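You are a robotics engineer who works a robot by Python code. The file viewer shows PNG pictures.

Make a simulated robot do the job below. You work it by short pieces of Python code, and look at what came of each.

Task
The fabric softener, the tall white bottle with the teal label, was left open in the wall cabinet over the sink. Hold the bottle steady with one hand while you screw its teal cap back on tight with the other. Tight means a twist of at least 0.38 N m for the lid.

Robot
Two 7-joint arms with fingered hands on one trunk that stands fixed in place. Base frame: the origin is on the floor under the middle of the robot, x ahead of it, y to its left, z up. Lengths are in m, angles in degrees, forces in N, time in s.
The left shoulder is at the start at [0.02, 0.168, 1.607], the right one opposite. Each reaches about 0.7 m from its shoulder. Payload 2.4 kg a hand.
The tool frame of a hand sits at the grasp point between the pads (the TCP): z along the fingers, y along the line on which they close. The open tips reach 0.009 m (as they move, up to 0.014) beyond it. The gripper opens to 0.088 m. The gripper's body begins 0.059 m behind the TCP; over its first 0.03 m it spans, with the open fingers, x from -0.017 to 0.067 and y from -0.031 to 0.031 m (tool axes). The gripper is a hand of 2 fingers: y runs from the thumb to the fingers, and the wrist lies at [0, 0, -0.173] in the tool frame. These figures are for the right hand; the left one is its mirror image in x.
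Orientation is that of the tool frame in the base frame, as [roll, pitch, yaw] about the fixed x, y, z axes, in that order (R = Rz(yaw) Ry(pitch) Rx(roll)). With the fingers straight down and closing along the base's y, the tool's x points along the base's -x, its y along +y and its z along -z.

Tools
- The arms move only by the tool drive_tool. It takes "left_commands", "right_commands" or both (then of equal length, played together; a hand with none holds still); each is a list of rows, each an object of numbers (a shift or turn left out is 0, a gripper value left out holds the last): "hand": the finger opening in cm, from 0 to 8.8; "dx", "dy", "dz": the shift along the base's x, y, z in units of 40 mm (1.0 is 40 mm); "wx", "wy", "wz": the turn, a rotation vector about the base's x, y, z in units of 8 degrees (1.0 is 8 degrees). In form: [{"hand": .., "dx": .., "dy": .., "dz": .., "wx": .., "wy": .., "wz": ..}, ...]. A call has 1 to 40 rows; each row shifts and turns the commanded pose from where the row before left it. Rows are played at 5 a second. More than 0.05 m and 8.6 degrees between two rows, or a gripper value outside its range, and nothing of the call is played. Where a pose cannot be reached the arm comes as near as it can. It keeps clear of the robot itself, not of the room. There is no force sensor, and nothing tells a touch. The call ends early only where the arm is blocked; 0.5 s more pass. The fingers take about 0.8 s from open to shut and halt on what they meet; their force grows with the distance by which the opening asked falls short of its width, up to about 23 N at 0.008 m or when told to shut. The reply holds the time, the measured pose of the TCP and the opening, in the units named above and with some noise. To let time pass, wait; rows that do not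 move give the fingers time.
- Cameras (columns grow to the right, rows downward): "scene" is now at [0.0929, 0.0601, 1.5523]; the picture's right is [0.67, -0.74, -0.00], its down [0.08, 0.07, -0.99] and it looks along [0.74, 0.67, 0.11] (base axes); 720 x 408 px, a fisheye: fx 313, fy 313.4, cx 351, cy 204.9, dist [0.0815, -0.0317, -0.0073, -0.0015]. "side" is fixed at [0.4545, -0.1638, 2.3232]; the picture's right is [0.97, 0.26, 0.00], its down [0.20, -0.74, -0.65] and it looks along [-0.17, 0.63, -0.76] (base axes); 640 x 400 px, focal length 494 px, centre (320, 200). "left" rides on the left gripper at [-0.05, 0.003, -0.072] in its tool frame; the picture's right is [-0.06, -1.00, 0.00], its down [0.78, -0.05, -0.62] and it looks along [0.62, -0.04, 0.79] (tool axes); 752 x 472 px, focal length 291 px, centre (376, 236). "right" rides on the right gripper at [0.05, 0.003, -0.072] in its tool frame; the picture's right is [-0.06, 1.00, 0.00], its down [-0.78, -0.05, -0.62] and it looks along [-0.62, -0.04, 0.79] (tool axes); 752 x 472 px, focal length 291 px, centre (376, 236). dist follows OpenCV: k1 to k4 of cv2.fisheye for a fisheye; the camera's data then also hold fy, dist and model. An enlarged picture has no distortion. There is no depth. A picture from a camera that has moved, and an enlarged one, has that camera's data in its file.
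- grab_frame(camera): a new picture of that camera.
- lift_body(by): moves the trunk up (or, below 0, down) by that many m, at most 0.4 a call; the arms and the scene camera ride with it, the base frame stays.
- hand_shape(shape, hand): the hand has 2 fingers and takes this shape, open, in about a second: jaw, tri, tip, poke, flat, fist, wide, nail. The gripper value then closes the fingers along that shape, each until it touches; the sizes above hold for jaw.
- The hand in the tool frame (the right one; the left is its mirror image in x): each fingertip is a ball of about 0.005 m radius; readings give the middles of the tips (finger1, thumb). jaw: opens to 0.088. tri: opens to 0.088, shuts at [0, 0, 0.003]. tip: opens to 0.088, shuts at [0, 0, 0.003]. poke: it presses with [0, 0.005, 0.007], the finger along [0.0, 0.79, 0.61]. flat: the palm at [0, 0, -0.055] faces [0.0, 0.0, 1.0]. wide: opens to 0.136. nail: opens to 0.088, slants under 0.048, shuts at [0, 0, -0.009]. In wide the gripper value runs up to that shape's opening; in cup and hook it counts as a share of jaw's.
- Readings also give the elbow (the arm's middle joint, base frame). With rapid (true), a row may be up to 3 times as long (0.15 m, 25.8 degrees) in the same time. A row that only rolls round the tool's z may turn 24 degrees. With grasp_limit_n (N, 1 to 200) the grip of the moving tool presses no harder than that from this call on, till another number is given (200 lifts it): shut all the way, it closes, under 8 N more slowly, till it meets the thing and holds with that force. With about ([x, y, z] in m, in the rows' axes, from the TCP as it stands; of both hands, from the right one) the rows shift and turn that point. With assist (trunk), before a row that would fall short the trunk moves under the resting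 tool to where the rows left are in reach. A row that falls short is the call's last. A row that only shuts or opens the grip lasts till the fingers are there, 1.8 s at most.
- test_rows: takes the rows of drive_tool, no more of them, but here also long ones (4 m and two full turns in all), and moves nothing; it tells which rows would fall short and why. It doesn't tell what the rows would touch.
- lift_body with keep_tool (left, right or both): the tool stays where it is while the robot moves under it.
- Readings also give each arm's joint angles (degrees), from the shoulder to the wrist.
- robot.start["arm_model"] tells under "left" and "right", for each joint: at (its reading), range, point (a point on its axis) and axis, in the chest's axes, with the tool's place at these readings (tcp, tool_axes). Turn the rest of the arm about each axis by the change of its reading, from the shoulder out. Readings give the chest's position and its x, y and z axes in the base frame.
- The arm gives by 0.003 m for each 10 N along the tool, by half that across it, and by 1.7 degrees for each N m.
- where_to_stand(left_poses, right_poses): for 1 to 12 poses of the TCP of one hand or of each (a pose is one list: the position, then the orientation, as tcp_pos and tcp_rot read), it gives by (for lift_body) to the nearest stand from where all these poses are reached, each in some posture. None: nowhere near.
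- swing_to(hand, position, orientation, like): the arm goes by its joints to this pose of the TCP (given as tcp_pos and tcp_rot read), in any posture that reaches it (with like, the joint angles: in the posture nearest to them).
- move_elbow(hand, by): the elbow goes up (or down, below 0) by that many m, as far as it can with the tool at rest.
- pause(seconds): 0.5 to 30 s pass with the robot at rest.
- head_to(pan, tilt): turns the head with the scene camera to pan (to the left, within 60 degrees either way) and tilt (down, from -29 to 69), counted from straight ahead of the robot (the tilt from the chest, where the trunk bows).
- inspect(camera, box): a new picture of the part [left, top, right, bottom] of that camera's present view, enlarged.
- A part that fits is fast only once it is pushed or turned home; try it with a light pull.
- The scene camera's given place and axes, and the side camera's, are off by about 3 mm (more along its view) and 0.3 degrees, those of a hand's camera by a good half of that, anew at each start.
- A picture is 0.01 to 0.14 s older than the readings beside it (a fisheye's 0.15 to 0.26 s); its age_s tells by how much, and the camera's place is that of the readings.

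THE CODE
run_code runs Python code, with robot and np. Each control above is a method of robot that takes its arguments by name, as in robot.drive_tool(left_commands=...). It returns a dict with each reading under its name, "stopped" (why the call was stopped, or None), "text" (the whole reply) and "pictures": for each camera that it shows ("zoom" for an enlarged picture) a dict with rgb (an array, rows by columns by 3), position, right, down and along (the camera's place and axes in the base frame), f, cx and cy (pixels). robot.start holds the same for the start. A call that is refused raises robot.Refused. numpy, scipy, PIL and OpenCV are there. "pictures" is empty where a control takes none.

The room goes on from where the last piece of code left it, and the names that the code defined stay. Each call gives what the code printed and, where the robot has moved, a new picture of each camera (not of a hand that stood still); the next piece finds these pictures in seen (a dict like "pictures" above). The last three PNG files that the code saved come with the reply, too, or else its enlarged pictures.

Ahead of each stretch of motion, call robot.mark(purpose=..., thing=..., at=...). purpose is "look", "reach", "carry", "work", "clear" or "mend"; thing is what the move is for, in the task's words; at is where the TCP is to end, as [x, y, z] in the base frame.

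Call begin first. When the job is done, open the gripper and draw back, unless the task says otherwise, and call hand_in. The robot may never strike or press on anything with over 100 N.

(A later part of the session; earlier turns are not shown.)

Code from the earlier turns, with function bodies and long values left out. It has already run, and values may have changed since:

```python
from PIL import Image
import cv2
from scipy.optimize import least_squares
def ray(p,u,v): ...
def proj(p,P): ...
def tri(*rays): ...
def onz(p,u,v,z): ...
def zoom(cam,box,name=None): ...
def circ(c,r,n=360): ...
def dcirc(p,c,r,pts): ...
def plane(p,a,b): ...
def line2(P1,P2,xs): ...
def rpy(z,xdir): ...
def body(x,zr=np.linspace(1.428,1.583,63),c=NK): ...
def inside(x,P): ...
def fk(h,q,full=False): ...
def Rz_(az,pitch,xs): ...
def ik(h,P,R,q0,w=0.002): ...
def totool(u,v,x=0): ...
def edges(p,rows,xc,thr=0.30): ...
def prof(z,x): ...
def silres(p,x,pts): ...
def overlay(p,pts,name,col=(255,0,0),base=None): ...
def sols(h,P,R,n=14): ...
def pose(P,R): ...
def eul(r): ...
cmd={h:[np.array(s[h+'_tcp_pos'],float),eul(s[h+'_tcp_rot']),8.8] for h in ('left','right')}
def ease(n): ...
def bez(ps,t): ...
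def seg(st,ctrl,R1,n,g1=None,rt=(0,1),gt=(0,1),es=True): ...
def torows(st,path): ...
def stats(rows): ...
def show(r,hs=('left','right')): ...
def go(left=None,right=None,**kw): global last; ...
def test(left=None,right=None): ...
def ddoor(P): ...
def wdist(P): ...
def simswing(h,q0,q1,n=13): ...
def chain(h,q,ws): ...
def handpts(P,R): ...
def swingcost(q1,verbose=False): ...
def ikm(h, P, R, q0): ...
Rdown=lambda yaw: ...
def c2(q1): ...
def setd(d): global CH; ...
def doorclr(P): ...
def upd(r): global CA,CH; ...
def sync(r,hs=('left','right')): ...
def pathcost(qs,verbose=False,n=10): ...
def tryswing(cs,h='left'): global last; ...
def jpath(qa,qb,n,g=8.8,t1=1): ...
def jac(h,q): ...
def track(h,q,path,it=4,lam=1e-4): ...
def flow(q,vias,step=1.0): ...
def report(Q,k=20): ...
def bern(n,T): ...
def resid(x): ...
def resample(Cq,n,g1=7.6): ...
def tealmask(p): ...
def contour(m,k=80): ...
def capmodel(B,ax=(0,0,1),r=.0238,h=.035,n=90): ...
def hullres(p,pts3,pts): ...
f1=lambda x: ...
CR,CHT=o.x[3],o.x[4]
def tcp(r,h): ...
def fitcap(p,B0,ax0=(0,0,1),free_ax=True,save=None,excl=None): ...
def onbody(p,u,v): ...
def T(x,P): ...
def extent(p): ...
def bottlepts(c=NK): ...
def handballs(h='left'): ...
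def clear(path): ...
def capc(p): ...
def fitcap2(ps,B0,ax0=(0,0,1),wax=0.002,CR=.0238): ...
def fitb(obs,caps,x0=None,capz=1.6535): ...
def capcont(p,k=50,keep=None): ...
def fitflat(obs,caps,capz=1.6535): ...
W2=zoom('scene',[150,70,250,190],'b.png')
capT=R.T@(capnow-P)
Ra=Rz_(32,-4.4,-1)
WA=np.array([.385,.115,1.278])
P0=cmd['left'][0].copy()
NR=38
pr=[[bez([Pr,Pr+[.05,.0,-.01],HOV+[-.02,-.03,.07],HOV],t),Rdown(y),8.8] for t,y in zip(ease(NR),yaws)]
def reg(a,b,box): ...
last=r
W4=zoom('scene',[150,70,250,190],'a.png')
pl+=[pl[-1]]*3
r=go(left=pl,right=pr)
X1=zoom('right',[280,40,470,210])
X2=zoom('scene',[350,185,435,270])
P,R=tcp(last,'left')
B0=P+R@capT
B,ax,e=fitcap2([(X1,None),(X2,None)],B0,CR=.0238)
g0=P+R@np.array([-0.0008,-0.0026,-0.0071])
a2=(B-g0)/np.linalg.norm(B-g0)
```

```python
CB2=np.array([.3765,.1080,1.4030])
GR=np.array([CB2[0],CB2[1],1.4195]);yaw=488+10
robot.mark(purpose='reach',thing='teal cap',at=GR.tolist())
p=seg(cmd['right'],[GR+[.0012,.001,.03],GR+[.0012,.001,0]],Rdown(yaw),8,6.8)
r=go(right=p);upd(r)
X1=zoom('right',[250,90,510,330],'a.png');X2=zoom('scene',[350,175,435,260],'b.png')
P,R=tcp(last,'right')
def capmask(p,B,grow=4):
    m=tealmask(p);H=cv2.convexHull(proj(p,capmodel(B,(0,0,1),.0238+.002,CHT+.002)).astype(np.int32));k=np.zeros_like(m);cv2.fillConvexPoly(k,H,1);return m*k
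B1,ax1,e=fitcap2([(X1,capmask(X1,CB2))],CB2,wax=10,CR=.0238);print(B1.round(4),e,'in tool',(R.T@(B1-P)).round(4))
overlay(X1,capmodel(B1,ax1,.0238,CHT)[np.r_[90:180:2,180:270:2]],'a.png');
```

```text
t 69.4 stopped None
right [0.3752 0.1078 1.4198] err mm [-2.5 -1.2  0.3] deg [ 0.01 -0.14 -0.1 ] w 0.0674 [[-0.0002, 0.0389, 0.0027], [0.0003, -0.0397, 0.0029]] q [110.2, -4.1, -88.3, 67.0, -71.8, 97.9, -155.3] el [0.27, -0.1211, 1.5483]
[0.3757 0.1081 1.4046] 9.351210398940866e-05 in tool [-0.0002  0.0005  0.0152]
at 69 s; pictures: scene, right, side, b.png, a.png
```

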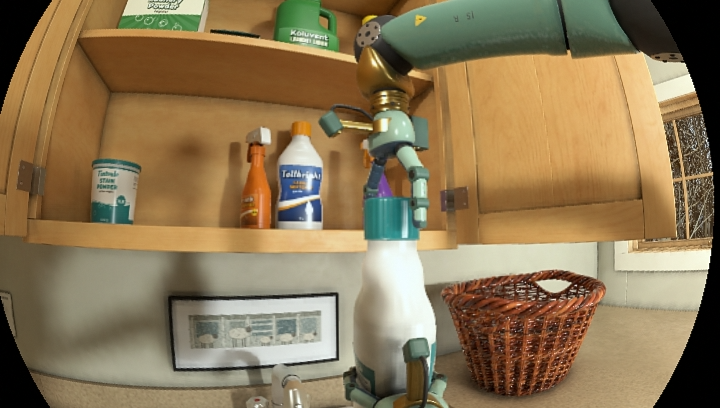

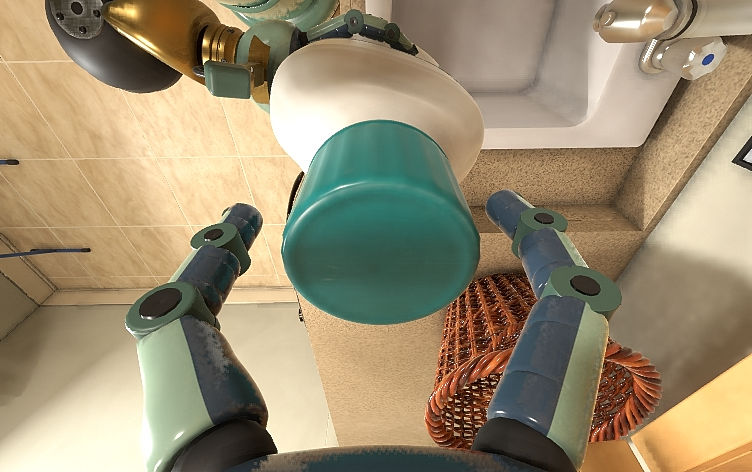

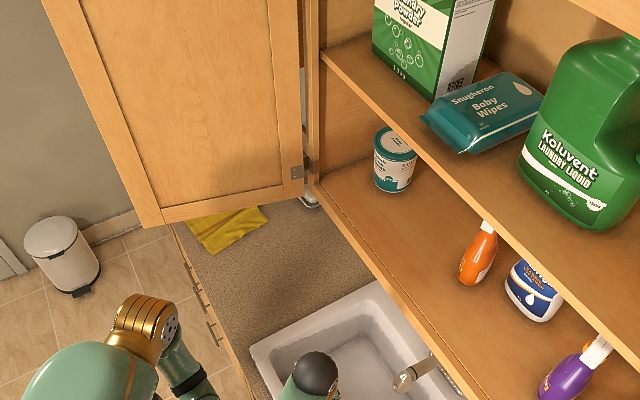

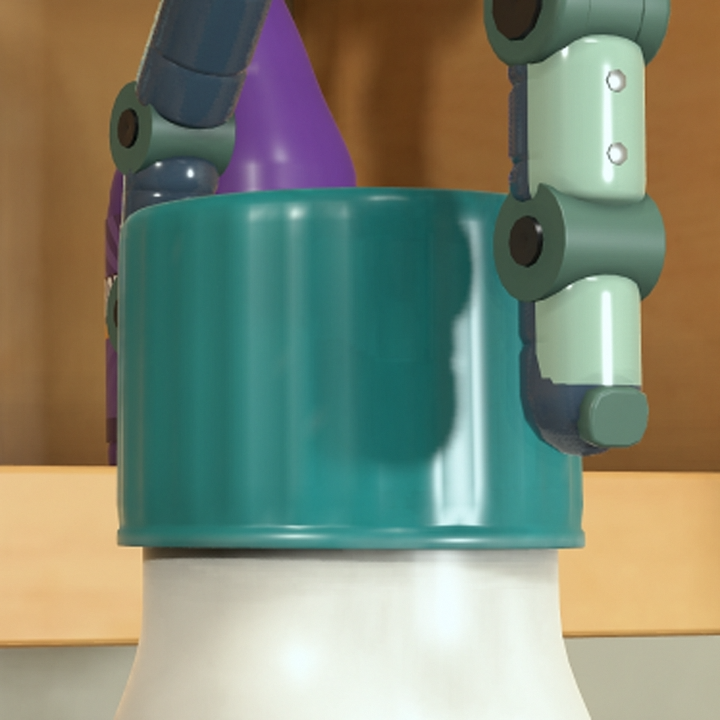

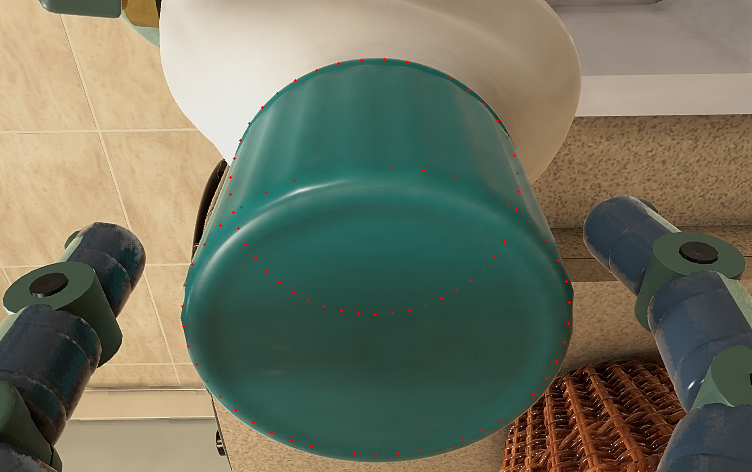

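```python
Y0=zoom('scene',[335,180,455,330]);Y0b=zoom('scene',[320,90,470,408])
r=go(right=[[cmd['right'][0],cmd['right'][1],0.0]],grasp_limit_n=200);upd(r);show(r,['left'])
X1=zoom('right',[250,90,510,330],'a.png');Y1=zoom('scene',[335,180,455,330],'b.png');Image.fromarray(Y0['rgb']).save('c.png')
P,R=tcp(last,'right')
B1,ax1,e=fitcap2([(X1,capmask(X1,CB2))],CB2,wax=10,CR=.0238);print(B1.round(4),e,'in tool',(R.T@(B1-P)).round(4))
```

```text
t 71.1 stopped None
right [0.3751 0.108  1.4198] err mm [-2.6 -1.   0.3] deg [ 0.01 -0.14 -0.1 ] w 0.0445 [[-0.0007, 0.0279, 0.003], [0.0001, -0.027, 0.0031]] q [110.2, -4.1, -88.3, 67.0, -71.8, 97.9, -155.3] el [0.27, -0.1211, 1.5483]
t 71.1 stopped None
left [0.3843 0.114  1.2785] err mm [-0.7 -1.   0.5] deg [-0.07  0.07 -0.  ] w 0.0501 [[-0.0002, 0.0294, 0.0037], [-0.0007, -0.0348, 0.0036]] q [0.8, 3.6, -36.9, 116.1, -82.3, -70.4, 155.8] el [0.0452, 0.1702, 1.1874]
[0.375  0.1076 1.4047] 0.0001298448839746499 in tool [-0.0002 -0.0004  0.0151]
at 71 s; pictures: scene, right, side, a.png, b.png, c.png
```

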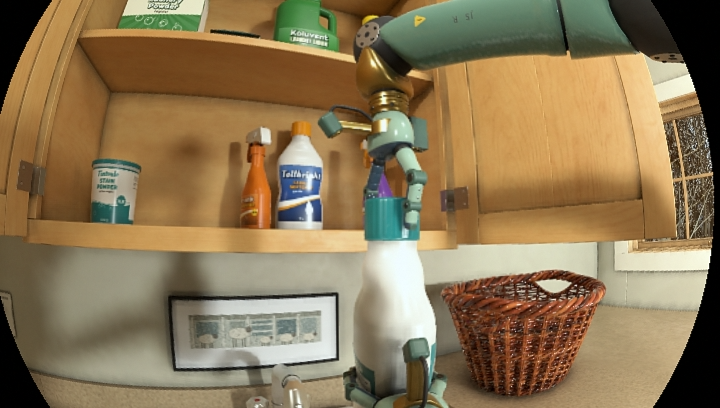

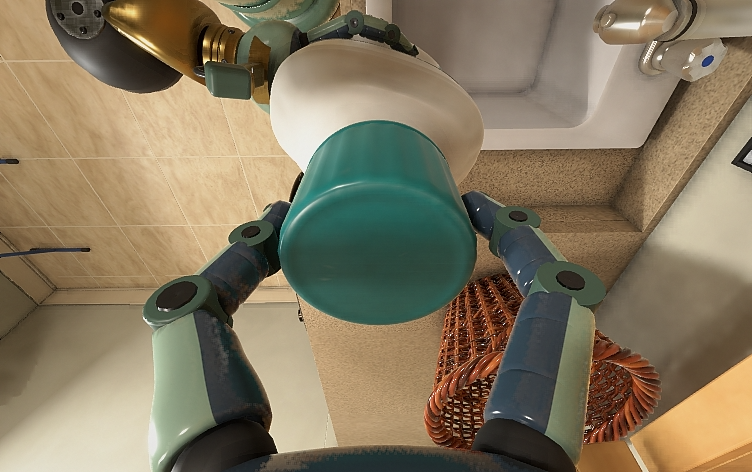

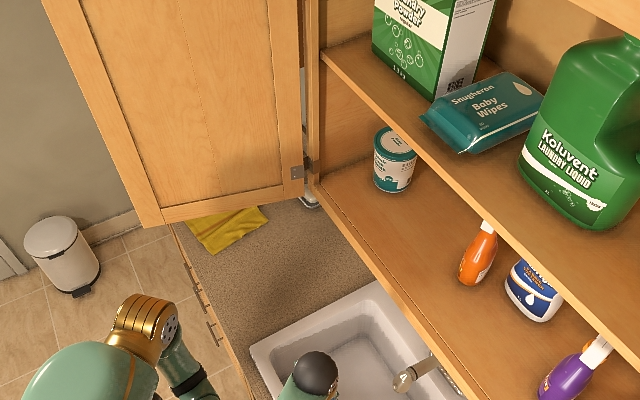

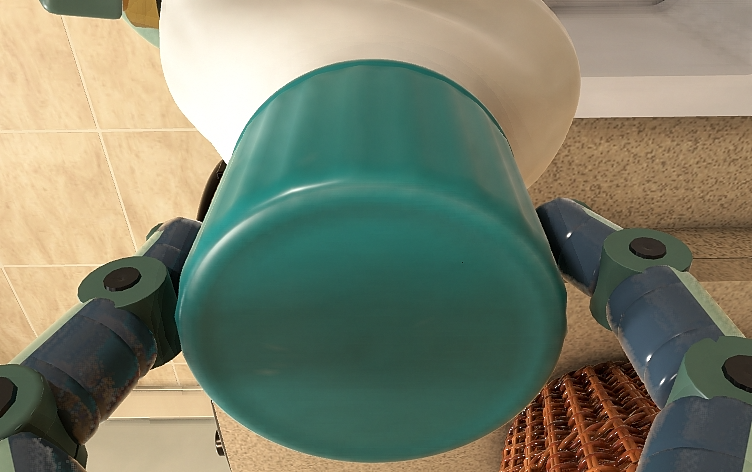

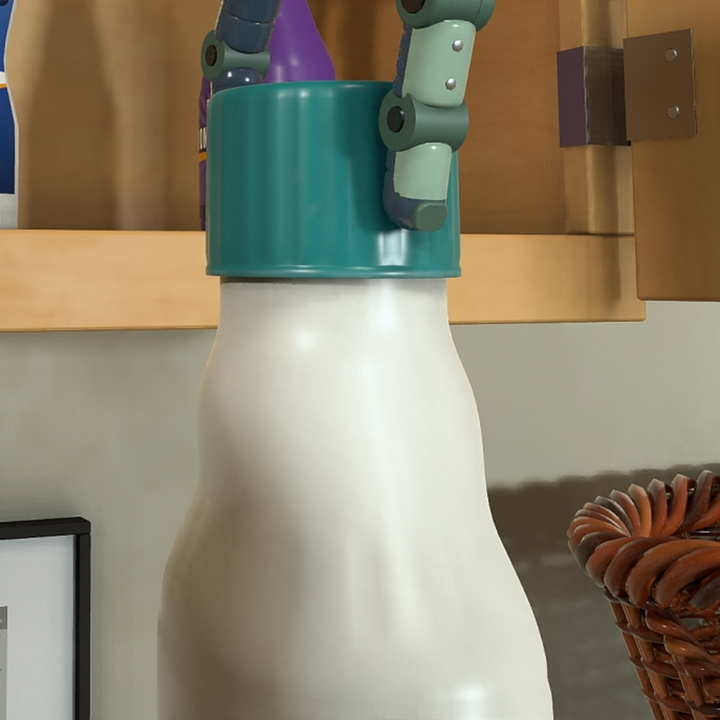

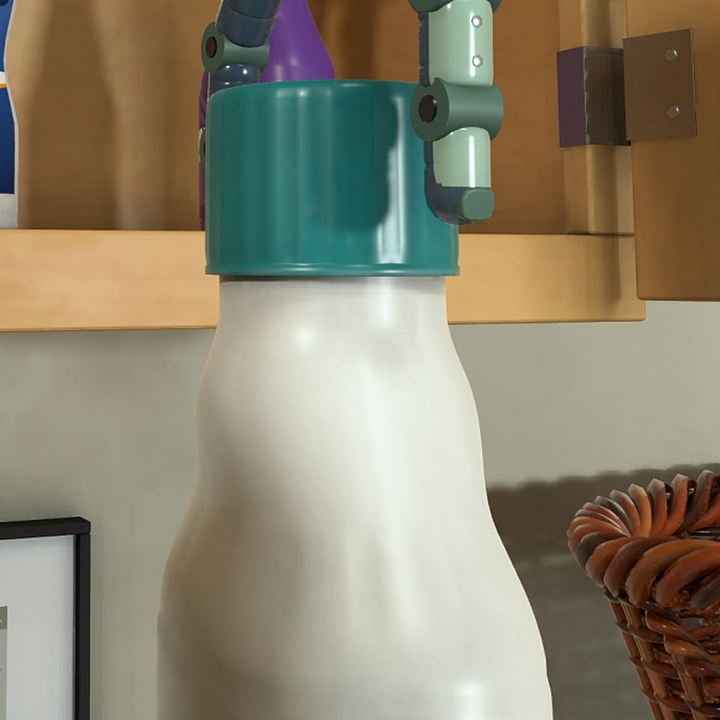

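```python
def enh(p,name=None,s=12,g=9):
    a=cv2.cvtColor(p['rgb'],cv2.COLOR_RGB2GRAY).astype(np.float32);d=cv2.GaussianBlur(a,(0,0),1.2)-cv2.GaussianBlur(a,(0,0),s)
    o=np.clip(128+g*d,0,255).astype(np.uint8)
    if name: Image.fromarray(o).save(name)
    return o
def turn(deg,dz,n):
    global yaw
    P0=cmd['right'][0].copy();w=np.ones(n);w[0]=.6;w[-1]=.6;t=np.cumsum(w)/w.sum()
    p=[[P0+np.array([0,0,-dz*a]),Rdown(yaw-deg*a),0.0] for a in t];yaw-=deg
    r=go(right=p);upd(r);show(r,['left']);return r
Z0=zoom('right',[270,110,490,335])
robot.mark(purpose='work',thing='teal cap',at=(GR-[0,0,.004]).tolist())
r=turn(120,.0012,15)
Y2=zoom('scene',[335,180,455,330],'b.png');Z1_=zoom('right',[270,110,490,335])
Image.fromarray(np.vstack([enh(Z0),enh(Z1_)])).save('a.png')
```

```text
t 74.5 stopped None
right [0.3758 0.1062 1.4184] err mm [-1.9 -2.8  0.1] deg [ 0.22  0.28 -0.  ] w 0.0412 [[0.0002, 0.0269, 0.0033], [-0.0003, -0.0262, 0.0033]] q [116.8, -4.4, -99.0, 67.3, -61.3, 90.6, -38.2] el [0.2628, -0.12, 1.5772]
t 74.5 stopped None
left [0.3842 0.1138 1.2788] err mm [-0.8 -1.2  0.8] deg [-0.04 -0.02 -0.  ] w 0.0495 [[-0.0002, 0.0294, 0.0037], [-0.0001, -0.0347, 0.0026]] q [0.7, 3.8, -37.0, 115.8, -82.6, -70.3, 156.3] el [0.0456, 0.1691, 1.1889]
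at 74 s; pictures: scene, right, side, b.png, a.png
```

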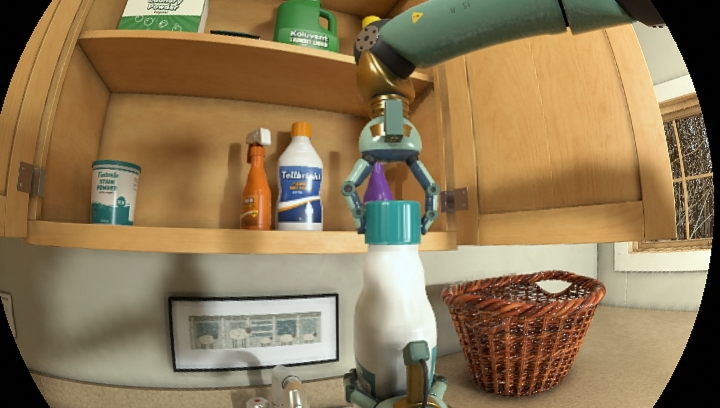

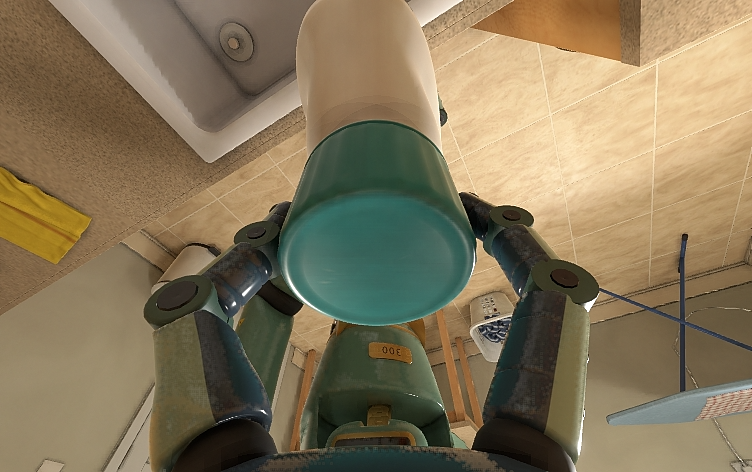

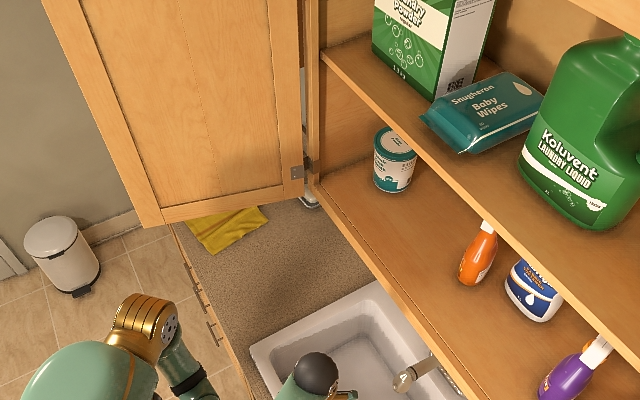

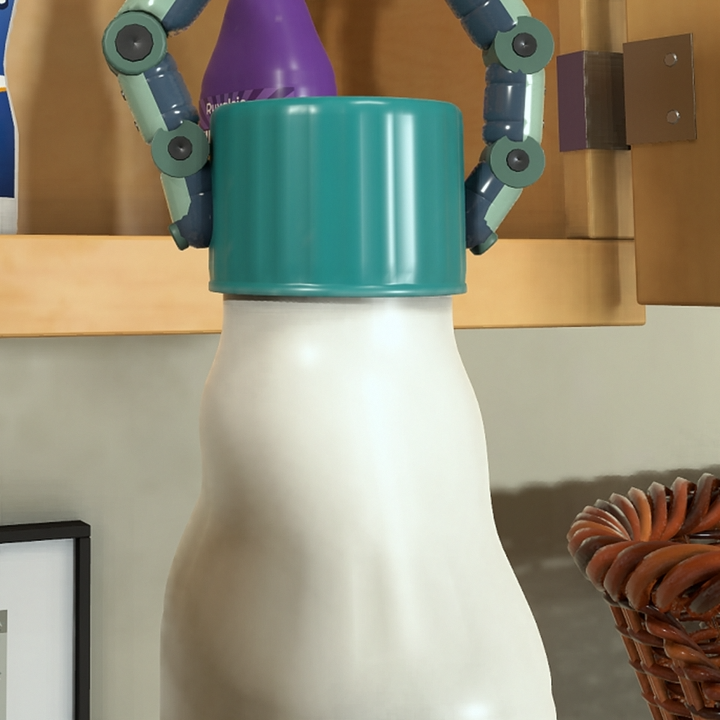

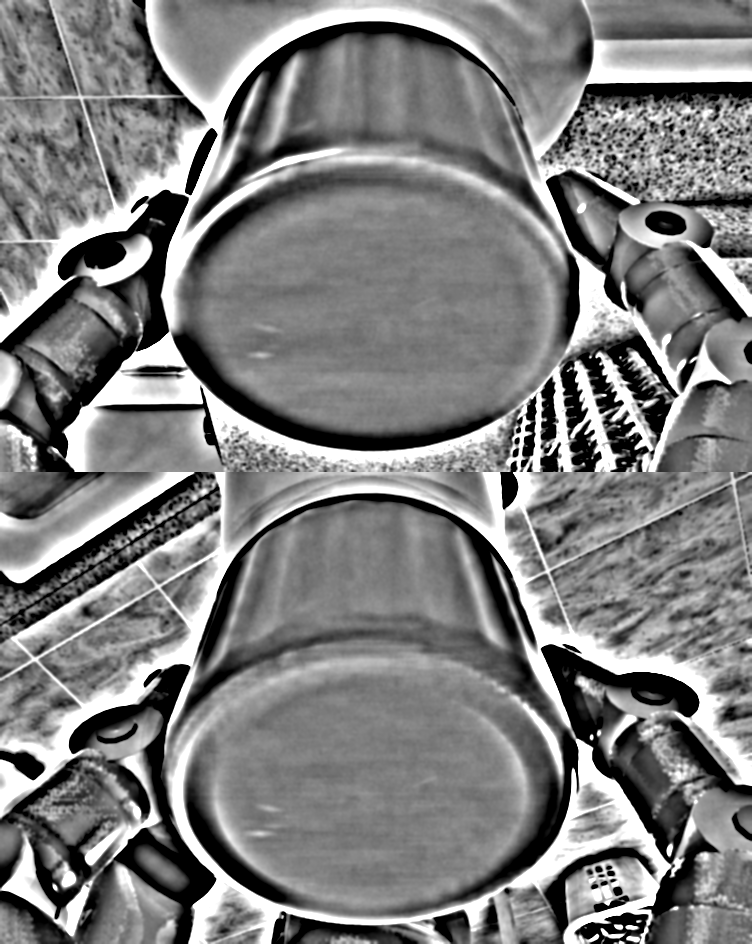

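```python
def sil(p,rows):
    a=p['rgb'].astype(int);out=[]
    for v in rows:
        g=cv2.GaussianBlur(a[v-1:v+2].mean(0).astype(np.float32)[None],(0,0),1.0)[0];d=np.abs(np.diff(g,axis=0)).sum(1)
        out.append(d)
    return np.array(out)
def capdrop(pa,pb):
    ea=cv2.Canny(cv2.GaussianBlur(pa['rgb'],(0,0),1),20,50).astype(np.float32);eb=cv2.Canny(cv2.GaussianBlur(pb['rgb'],(0,0),1),20,50).astype(np.float32)
    ea=cv2.GaussianBlur(ea,(0,0),1.5);eb=cv2.GaussianBlur(eb,(0,0),1.5)
    t=ea[350:640,170:235];m=cv2.matchTemplate(eb[310:690,140:265],t,cv2.TM_CCORR_NORMED);y,x=np.unravel_index(m.argmax(),m.shape)
    def bot(p):
        k=tealmask(p)[:,300:340];return np.mean([np.nonzero(k[:,i])[0].max() for i in range(40)])
    return dict(body=(int(x-30),int(y-40)),cap=round(bot(pb)-bot(pa),1),drop_mm=round((bot(pb)-bot(pa)-(y-40))*.27/pa['f']*1000,2))
print(capdrop(Y1,Y2))
L0=robot.grab_frame(camera='left')['pictures']['left']
r=turn(130,.0021,16)
Y3=zoom('scene',[335,180,455,330],'b.png');Z2_=zoom('right',[270,110,490,335]);L1=robot.grab_frame(camera='left')['pictures']['left']
print(capdrop(Y1,Y3))
Image.fromarray(np.vstack([enh(Z1_),enh(Z2_)])).save('a.png');Image.fromarray(np.vstack([L0['rgb'],L1['rgb']])).save('c.png')
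```

```text
{'body': (3, 8), 'cap': np.float64(18.9), 'drop_mm': np.float64(2.09)}
t 78.0 stopped None
right [0.377  0.107  1.4157] err mm [-0.7 -2.  -0.5] deg [ 0.24 -0.21 -0.3 ] w 0.0417 [[0.0002, 0.0269, 0.0033], [-0.0003, -0.0262, 0.0033]] q [129.5, -8.7, -119.0, 67.7, -40.1, 78.8, 83.0] el [0.2332, -0.1024, 1.6162]
t 78.0 stopped None
left [0.384  0.114  1.2784] err mm [-1.  -1.   0.4] deg [-0.26 -0.04 -0.21] w 0.0495 [[-0.0002, 0.0294, 0.0037], [-0.0001, -0.0347, 0.0026]] q [0.7, 3.8, -36.9, 116.1, -82.1, -70.2, 156.1] el [0.0466, 0.1685, 1.1918]
{'body': (-6, 11), 'cap': np.float64(26.1), 'drop_mm': np.float64(2.89)}
at 78 s; pictures: scene, right, side, b.png, a.png, c.png
```

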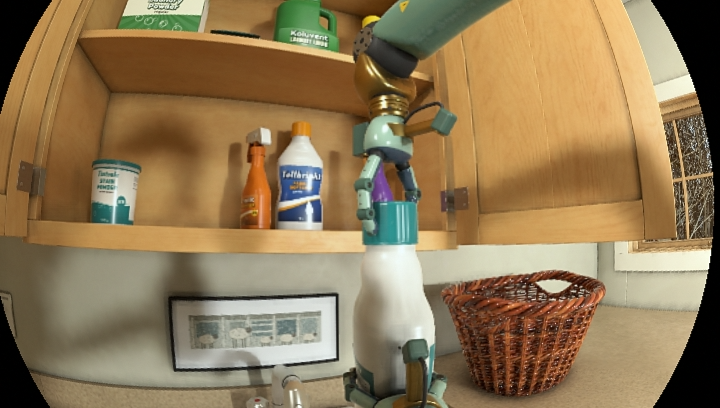

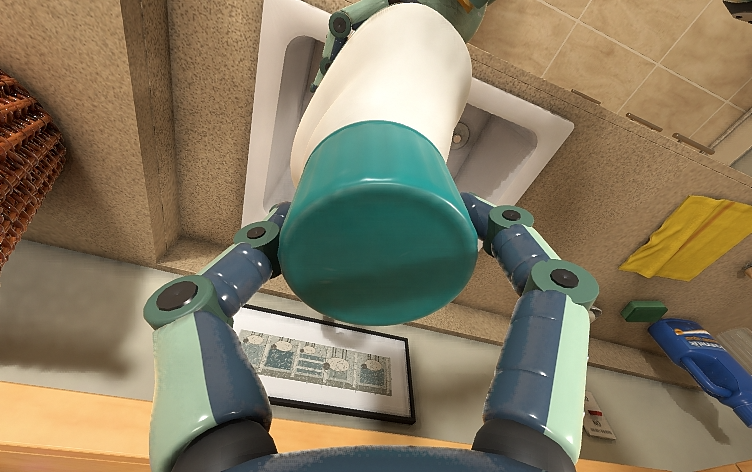

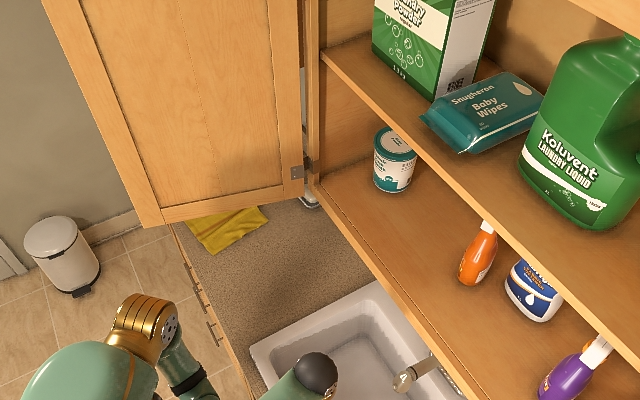

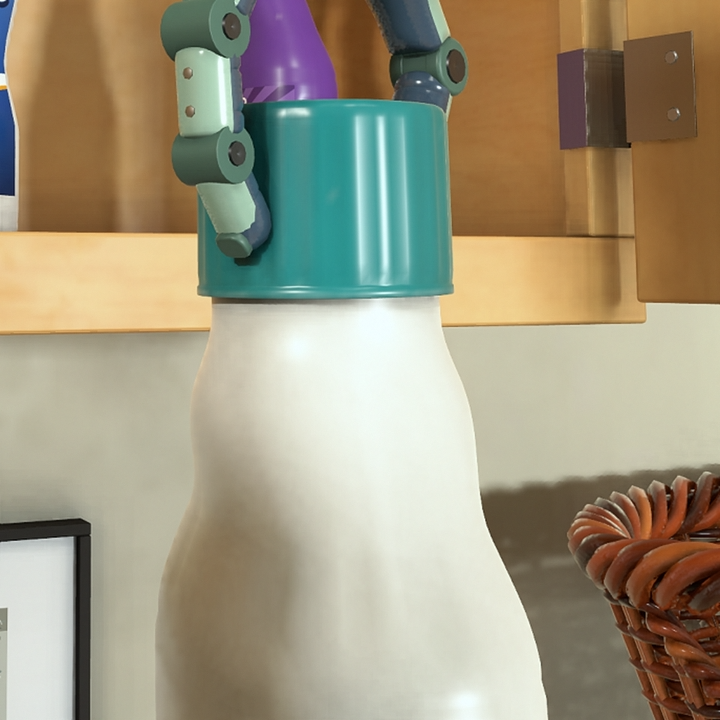

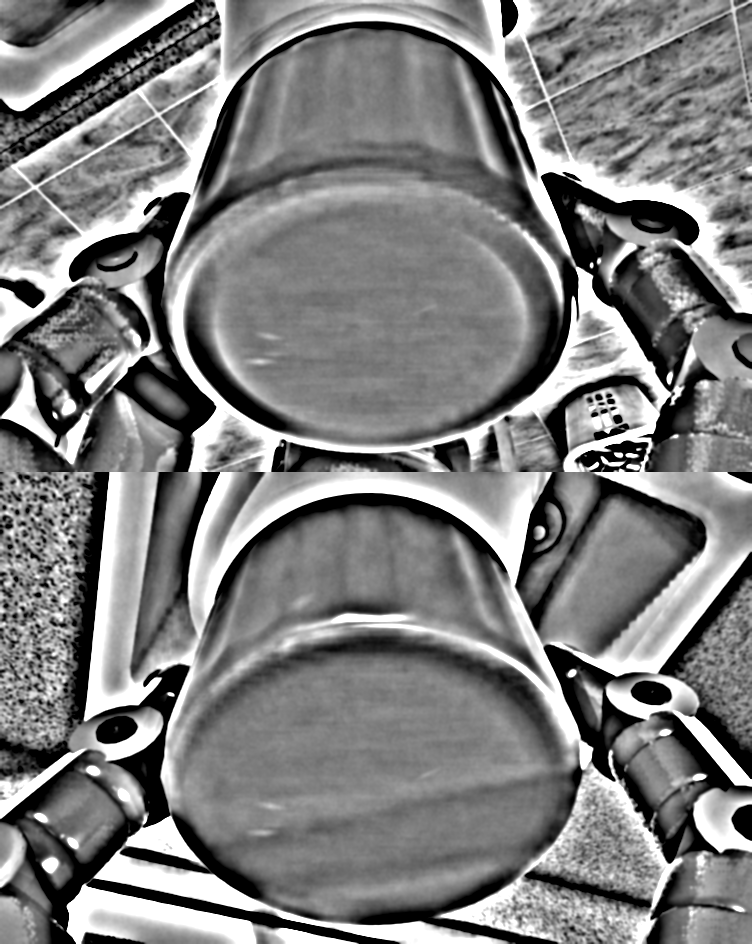

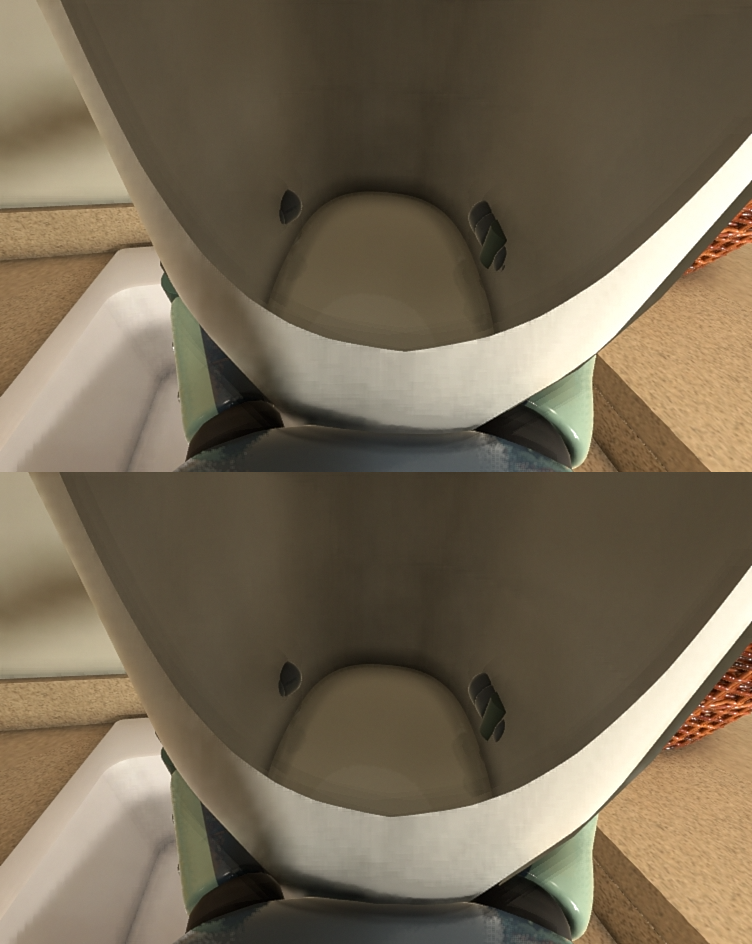

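```python
P0=cmd['right'][0].copy()
_=test(right=[[P0,Rdown(yaw-8*(i+1)),0.0] for i in range(14)])
r=turn(84,.0007,11)
Y4=zoom('scene',[335,180,455,330],'b.png');Z3_=zoom('right',[270,110,490,335]);L2=robot.grab_frame(camera='left')['pictures']['left']
print(capdrop(Y1,Y4))
Image.fromarray(np.vstack([enh(Z2_),enh(Z3_)])).save('a.png');Image.fromarray(np.vstack([L1['rgb'],L2['rgb']])).save('c.png')
```

```text
(14, np.float64(0.0), np.float64(8.0))
right hand would fall short: row 14 (row 14: joint 3, 7 at its end (1 is at the shoulder); short by 0.0 m and 4.0 degrees; another posture of the arm reaches the last pose; with assist the robot looks for a place from which the rows are in reach)
right fingertips at the last pose, as now bent (base frame): [[0.394, 0.127, 1.414], [0.357, 0.089, 1.414]]
t 80.6 stopped None
right [0.3751 0.1073 1.417 ] err mm [-2.6 -1.7  1.5] deg [ 0.12  0.07 -0.4 ] w 0.0002 [[-0.0002, 0.0019, 0.0018], [0.0003, -0.0044, 0.002]] q [135.1, -12.2, -128.1, 67.8, -28.8, 75.1, 161.3] el [0.2178, -0.0891, 1.6325]
t 80.6 stopped None
left [0.3854 0.1126 1.2762] err mm [ 0.4 -2.4 -1.8] deg [-0.05  1.21  0.02] w 0.0477 [[0.0002, 0.027, 0.0041], [0.0005, -0.0364, 0.0022]] q [0.9, 3.4, -36.6, 115.9, -81.4, -70.5, 154.8] el [0.0432, 0.169, 1.1892]
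{'body': (14, 14), 'cap': np.float64(10.3), 'drop_mm': np.float64(-0.71)}
at 81 s; pictures: scene, right, left, side, b.png, a.png, c.png
```

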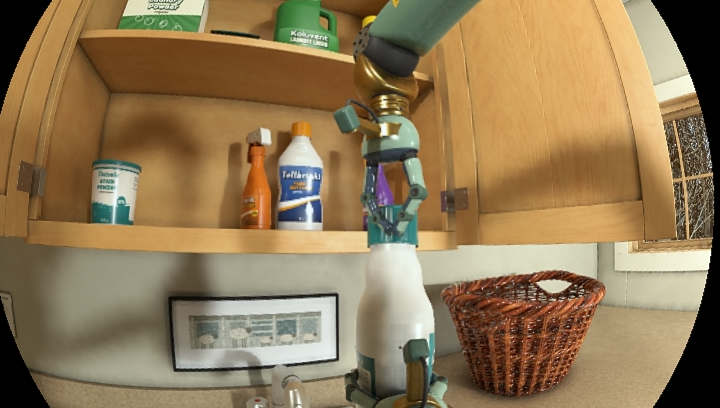

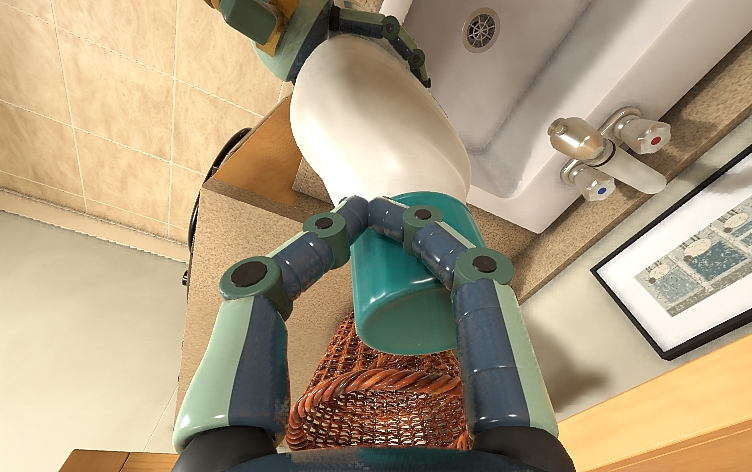

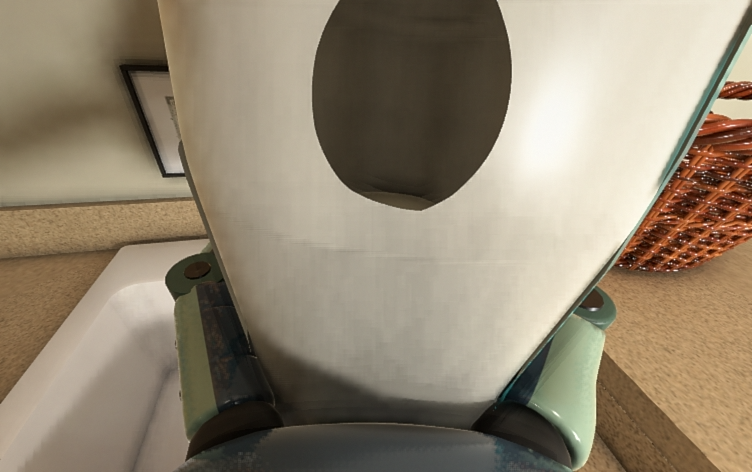

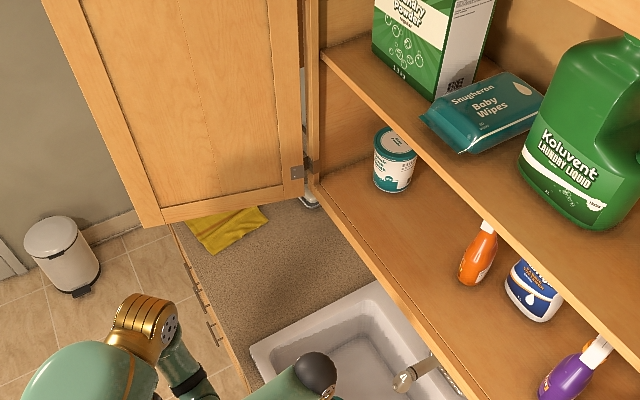

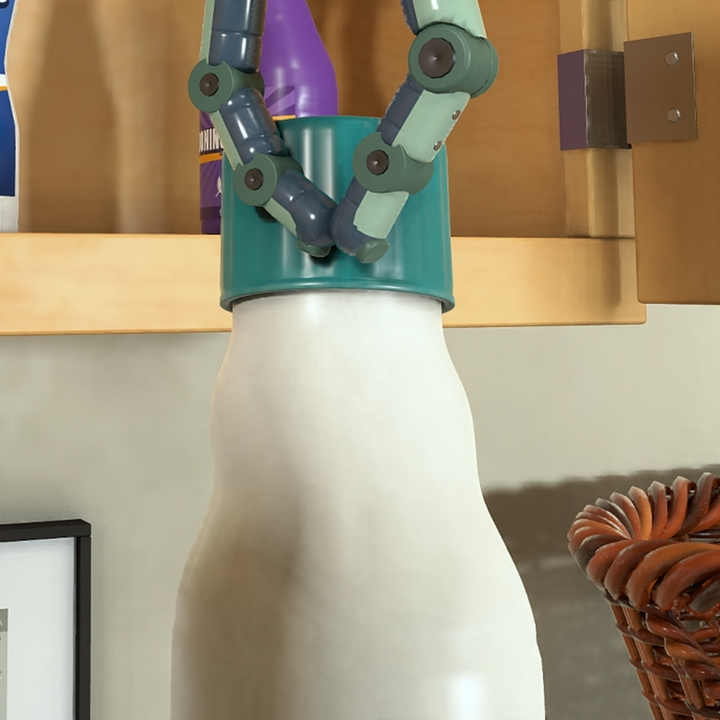

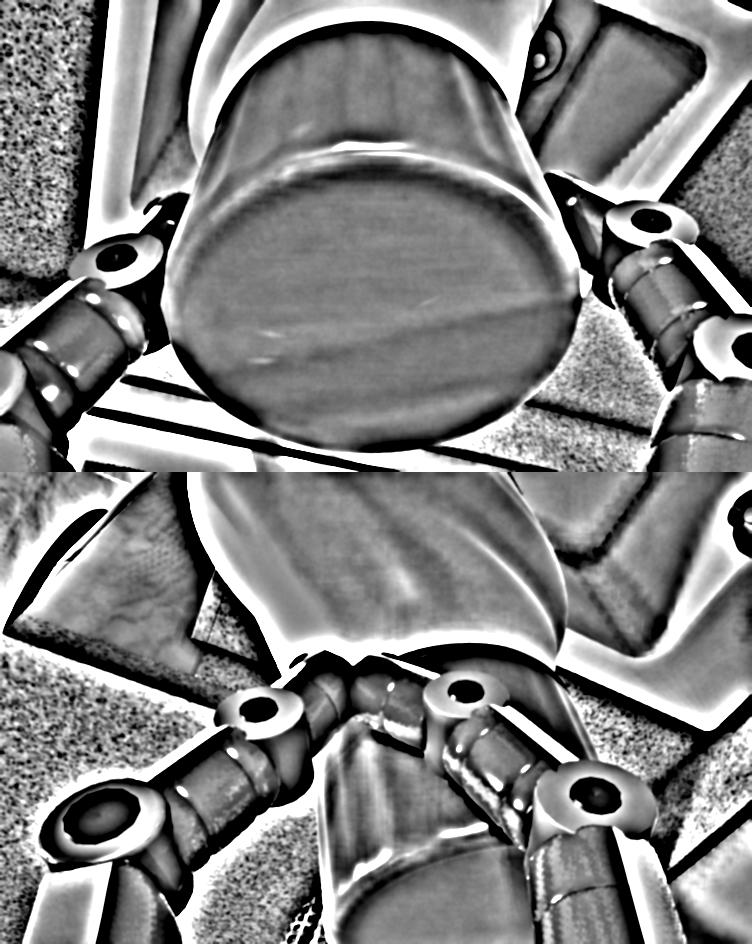

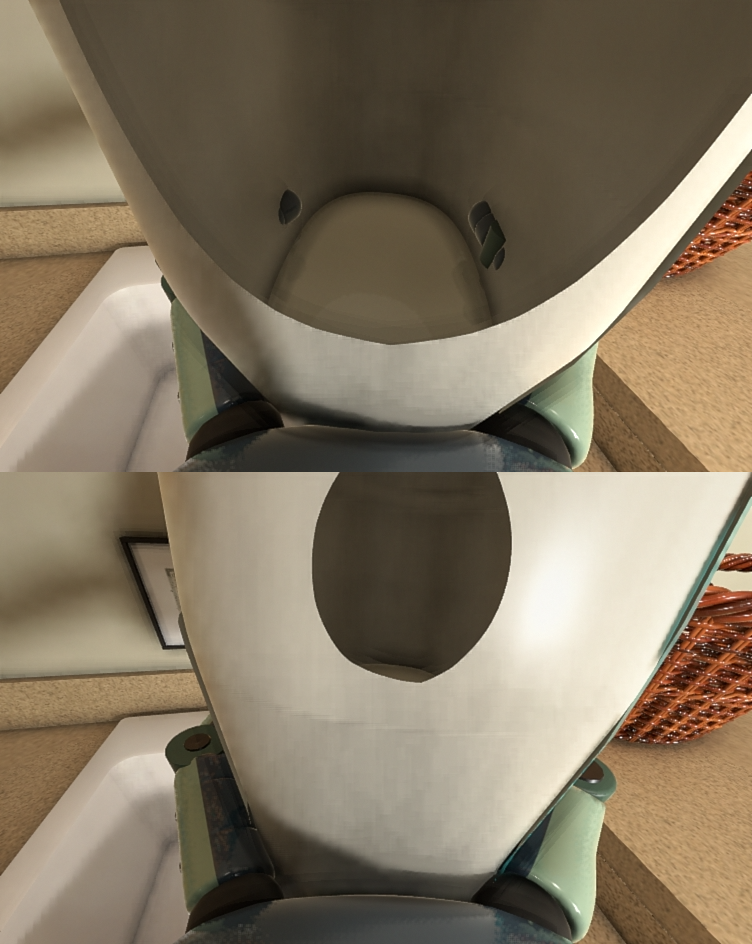

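```python
X1=zoom('right',[300,150,540,380],'a.png');X2=zoom('scene',[350,185,435,270],'b.png');X3=zoom('scene',[310,240,480,408],'c.png')
```

```text
at 81 s; pictures: a.png, b.png, c.png
```

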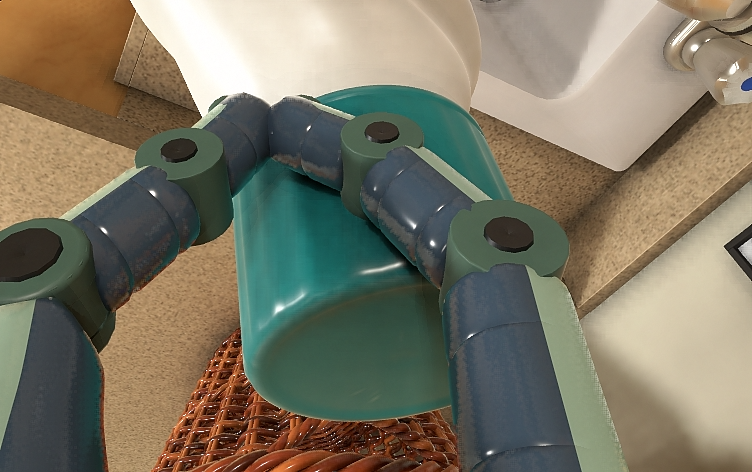

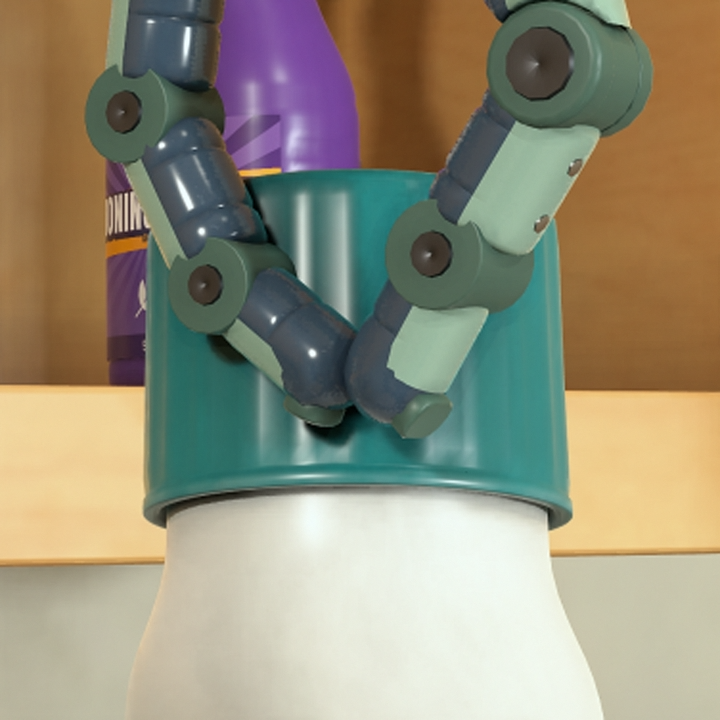

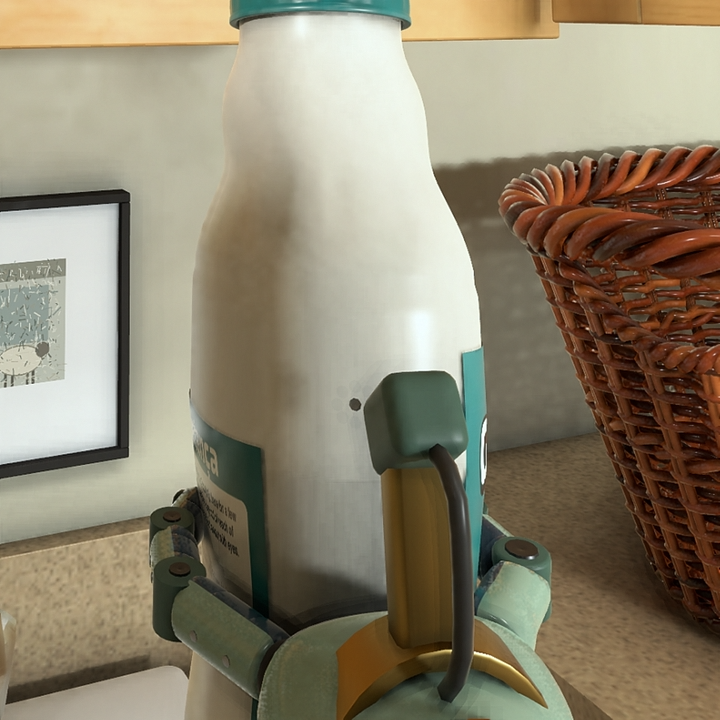

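```python
c1=np.array([(235,215),(238,290),(243,360),(262,398),(300,414),(360,421),(420,414),(330,94),(380,85),(430,92),(468,110),(490,150),(509,195)],float)
c2=np.array([(150,240),(146,360),(143,505),(153,524),(260,176),(340,169),(420,173),(555,215),(563,350),(571,505),(566,524)],float)
def fitcap3(cs,B0,ax0,extra=None):
    def f(x):
        B=np.array(B0)+(x[:3]-1);ax=np.array(ax0,float)+np.r_[x[3:5]-1,0]
        return np.concatenate([hullres(p,capmodel(B,ax,.0240,CHT),c) for p,c in cs]+([extra(B,ax)] if extra else []))
    o=least_squares(f,np.ones(5),x_scale=[.001]*3+[.02]*2,diff_step=[1e-4]*3+[3e-3]*2,loss='soft_l1',f_scale=.0005)
    B=np.array(B0)+o.x[:3]-1;ax=np.array(ax0,float)+np.r_[o.x[3:5]-1,0];ax/=np.linalg.norm(ax);return B,ax,np.abs(o.fun).max()
def rimx(B,ax):
    q=proj(X2,capmodel(B,ax,.0240,CHT,720)[:720]);return np.array([np.linalg.norm(q-a,axis=1).min() for a in [(200,499),(280,490),(360,487),(450,491),(530,503)]])*.3/X2['f']
B,ax,e=fitcap3([(X1,c1),(X2,c2)],[.405,.111,1.398],(.2,.05,1),rimx);print(B.round(4),ax.round(3),np.degrees(np.arccos(ax[2])),np.degrees(np.arctan2(ax[1],ax[0])),e)
P,R=tcp(last,'left');print('cap in left tool',(R.T@(B-P)).round(4),'axis',(R.T@ax).round(3),'grip-level',(R.T@(B-ax*.122-P)).round(4))
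P,R=tcp(last,'right');print('cap in right tool',(R.T@(B-P)).round(4),(R.T@ax).round(3))
overlay(X1,capmodel(B,ax,.024,CHT)[np.r_[90:180:2,180:270:2]],'a.png');overlay(X2,capmodel(B,ax,.024,CHT)[np.r_[90:180:2,180:270:2]],'b.png');
```

```text
[0.4025 0.1133 1.3987] [0.092 0.043 0.995] 5.822522244734317 24.84978009758302 0.0015840177832752661
cap in left tool [-0.1215 -0.0072  0.022 ] axis [-0.987 -0.002  0.159] grip-level [-0.001  -0.0069  0.0026]
cap in right tool [-0.0246  0.0134  0.0183] [-0.075  0.069 -0.995]
at 81 s; pictures: a.png, b.png
```

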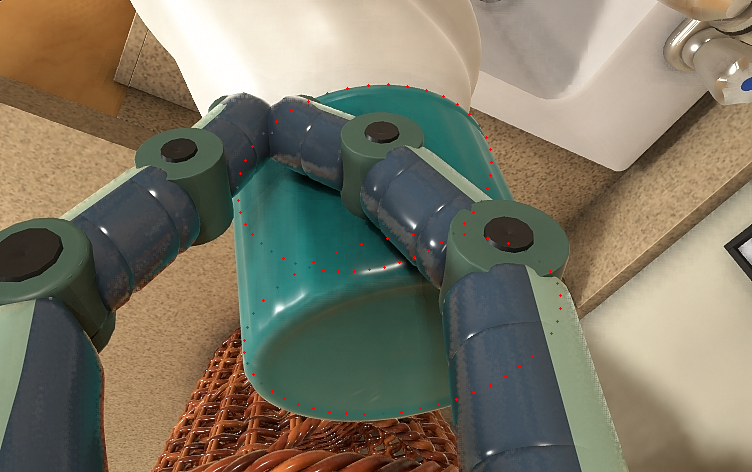

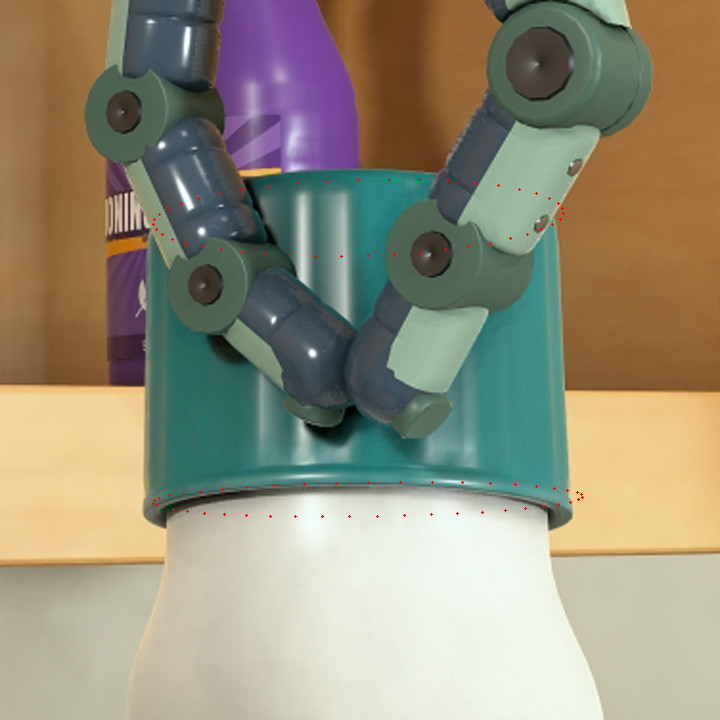

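```python
robot.mark(purpose='mend',thing='teal cap',at=cmd['right'][0].tolist())
r=go(right=[[cmd['right'][0],cmd['right'][1],8.8]]);upd(r);show(r,['left'])
X1=zoom('right',[270,120,560,400],'a.png');X2=zoom('scene',[350,185,435,270],'b.png');X3=zoom('scene',[310,240,480,408],'c.png')
```

```text
t 81.9 stopped None
right [0.3747 0.1073 1.416 ] err mm [-3.  -1.7  0.5] deg [ 0.03  0.1  -0.1 ] w 0.088 [[0.0, 0.048, 0.0054], [0.0002, -0.0497, 0.0022]] q [134.9, -12.3, -128.2, 67.7, -28.9, 75.1, 161.2] el [0.2147, -0.0875, 1.63]
t 81.9 stopped None
left [0.3839 0.1142 1.2781] err mm [-1.1 -0.8  0.1] deg [-0.2   0.23 -0.1 ] w 0.0485 [[0.0002, 0.027, 0.0041], [0.0005, -0.0364, 0.0022]] q [0.8, 3.6, -36.8, 115.9, -82.1, -70.4, 155.8] el [0.0432, 0.169, 1.1892]
at 82 s; pictures: scene, right, left, side, a.png, b.png, c.png
```

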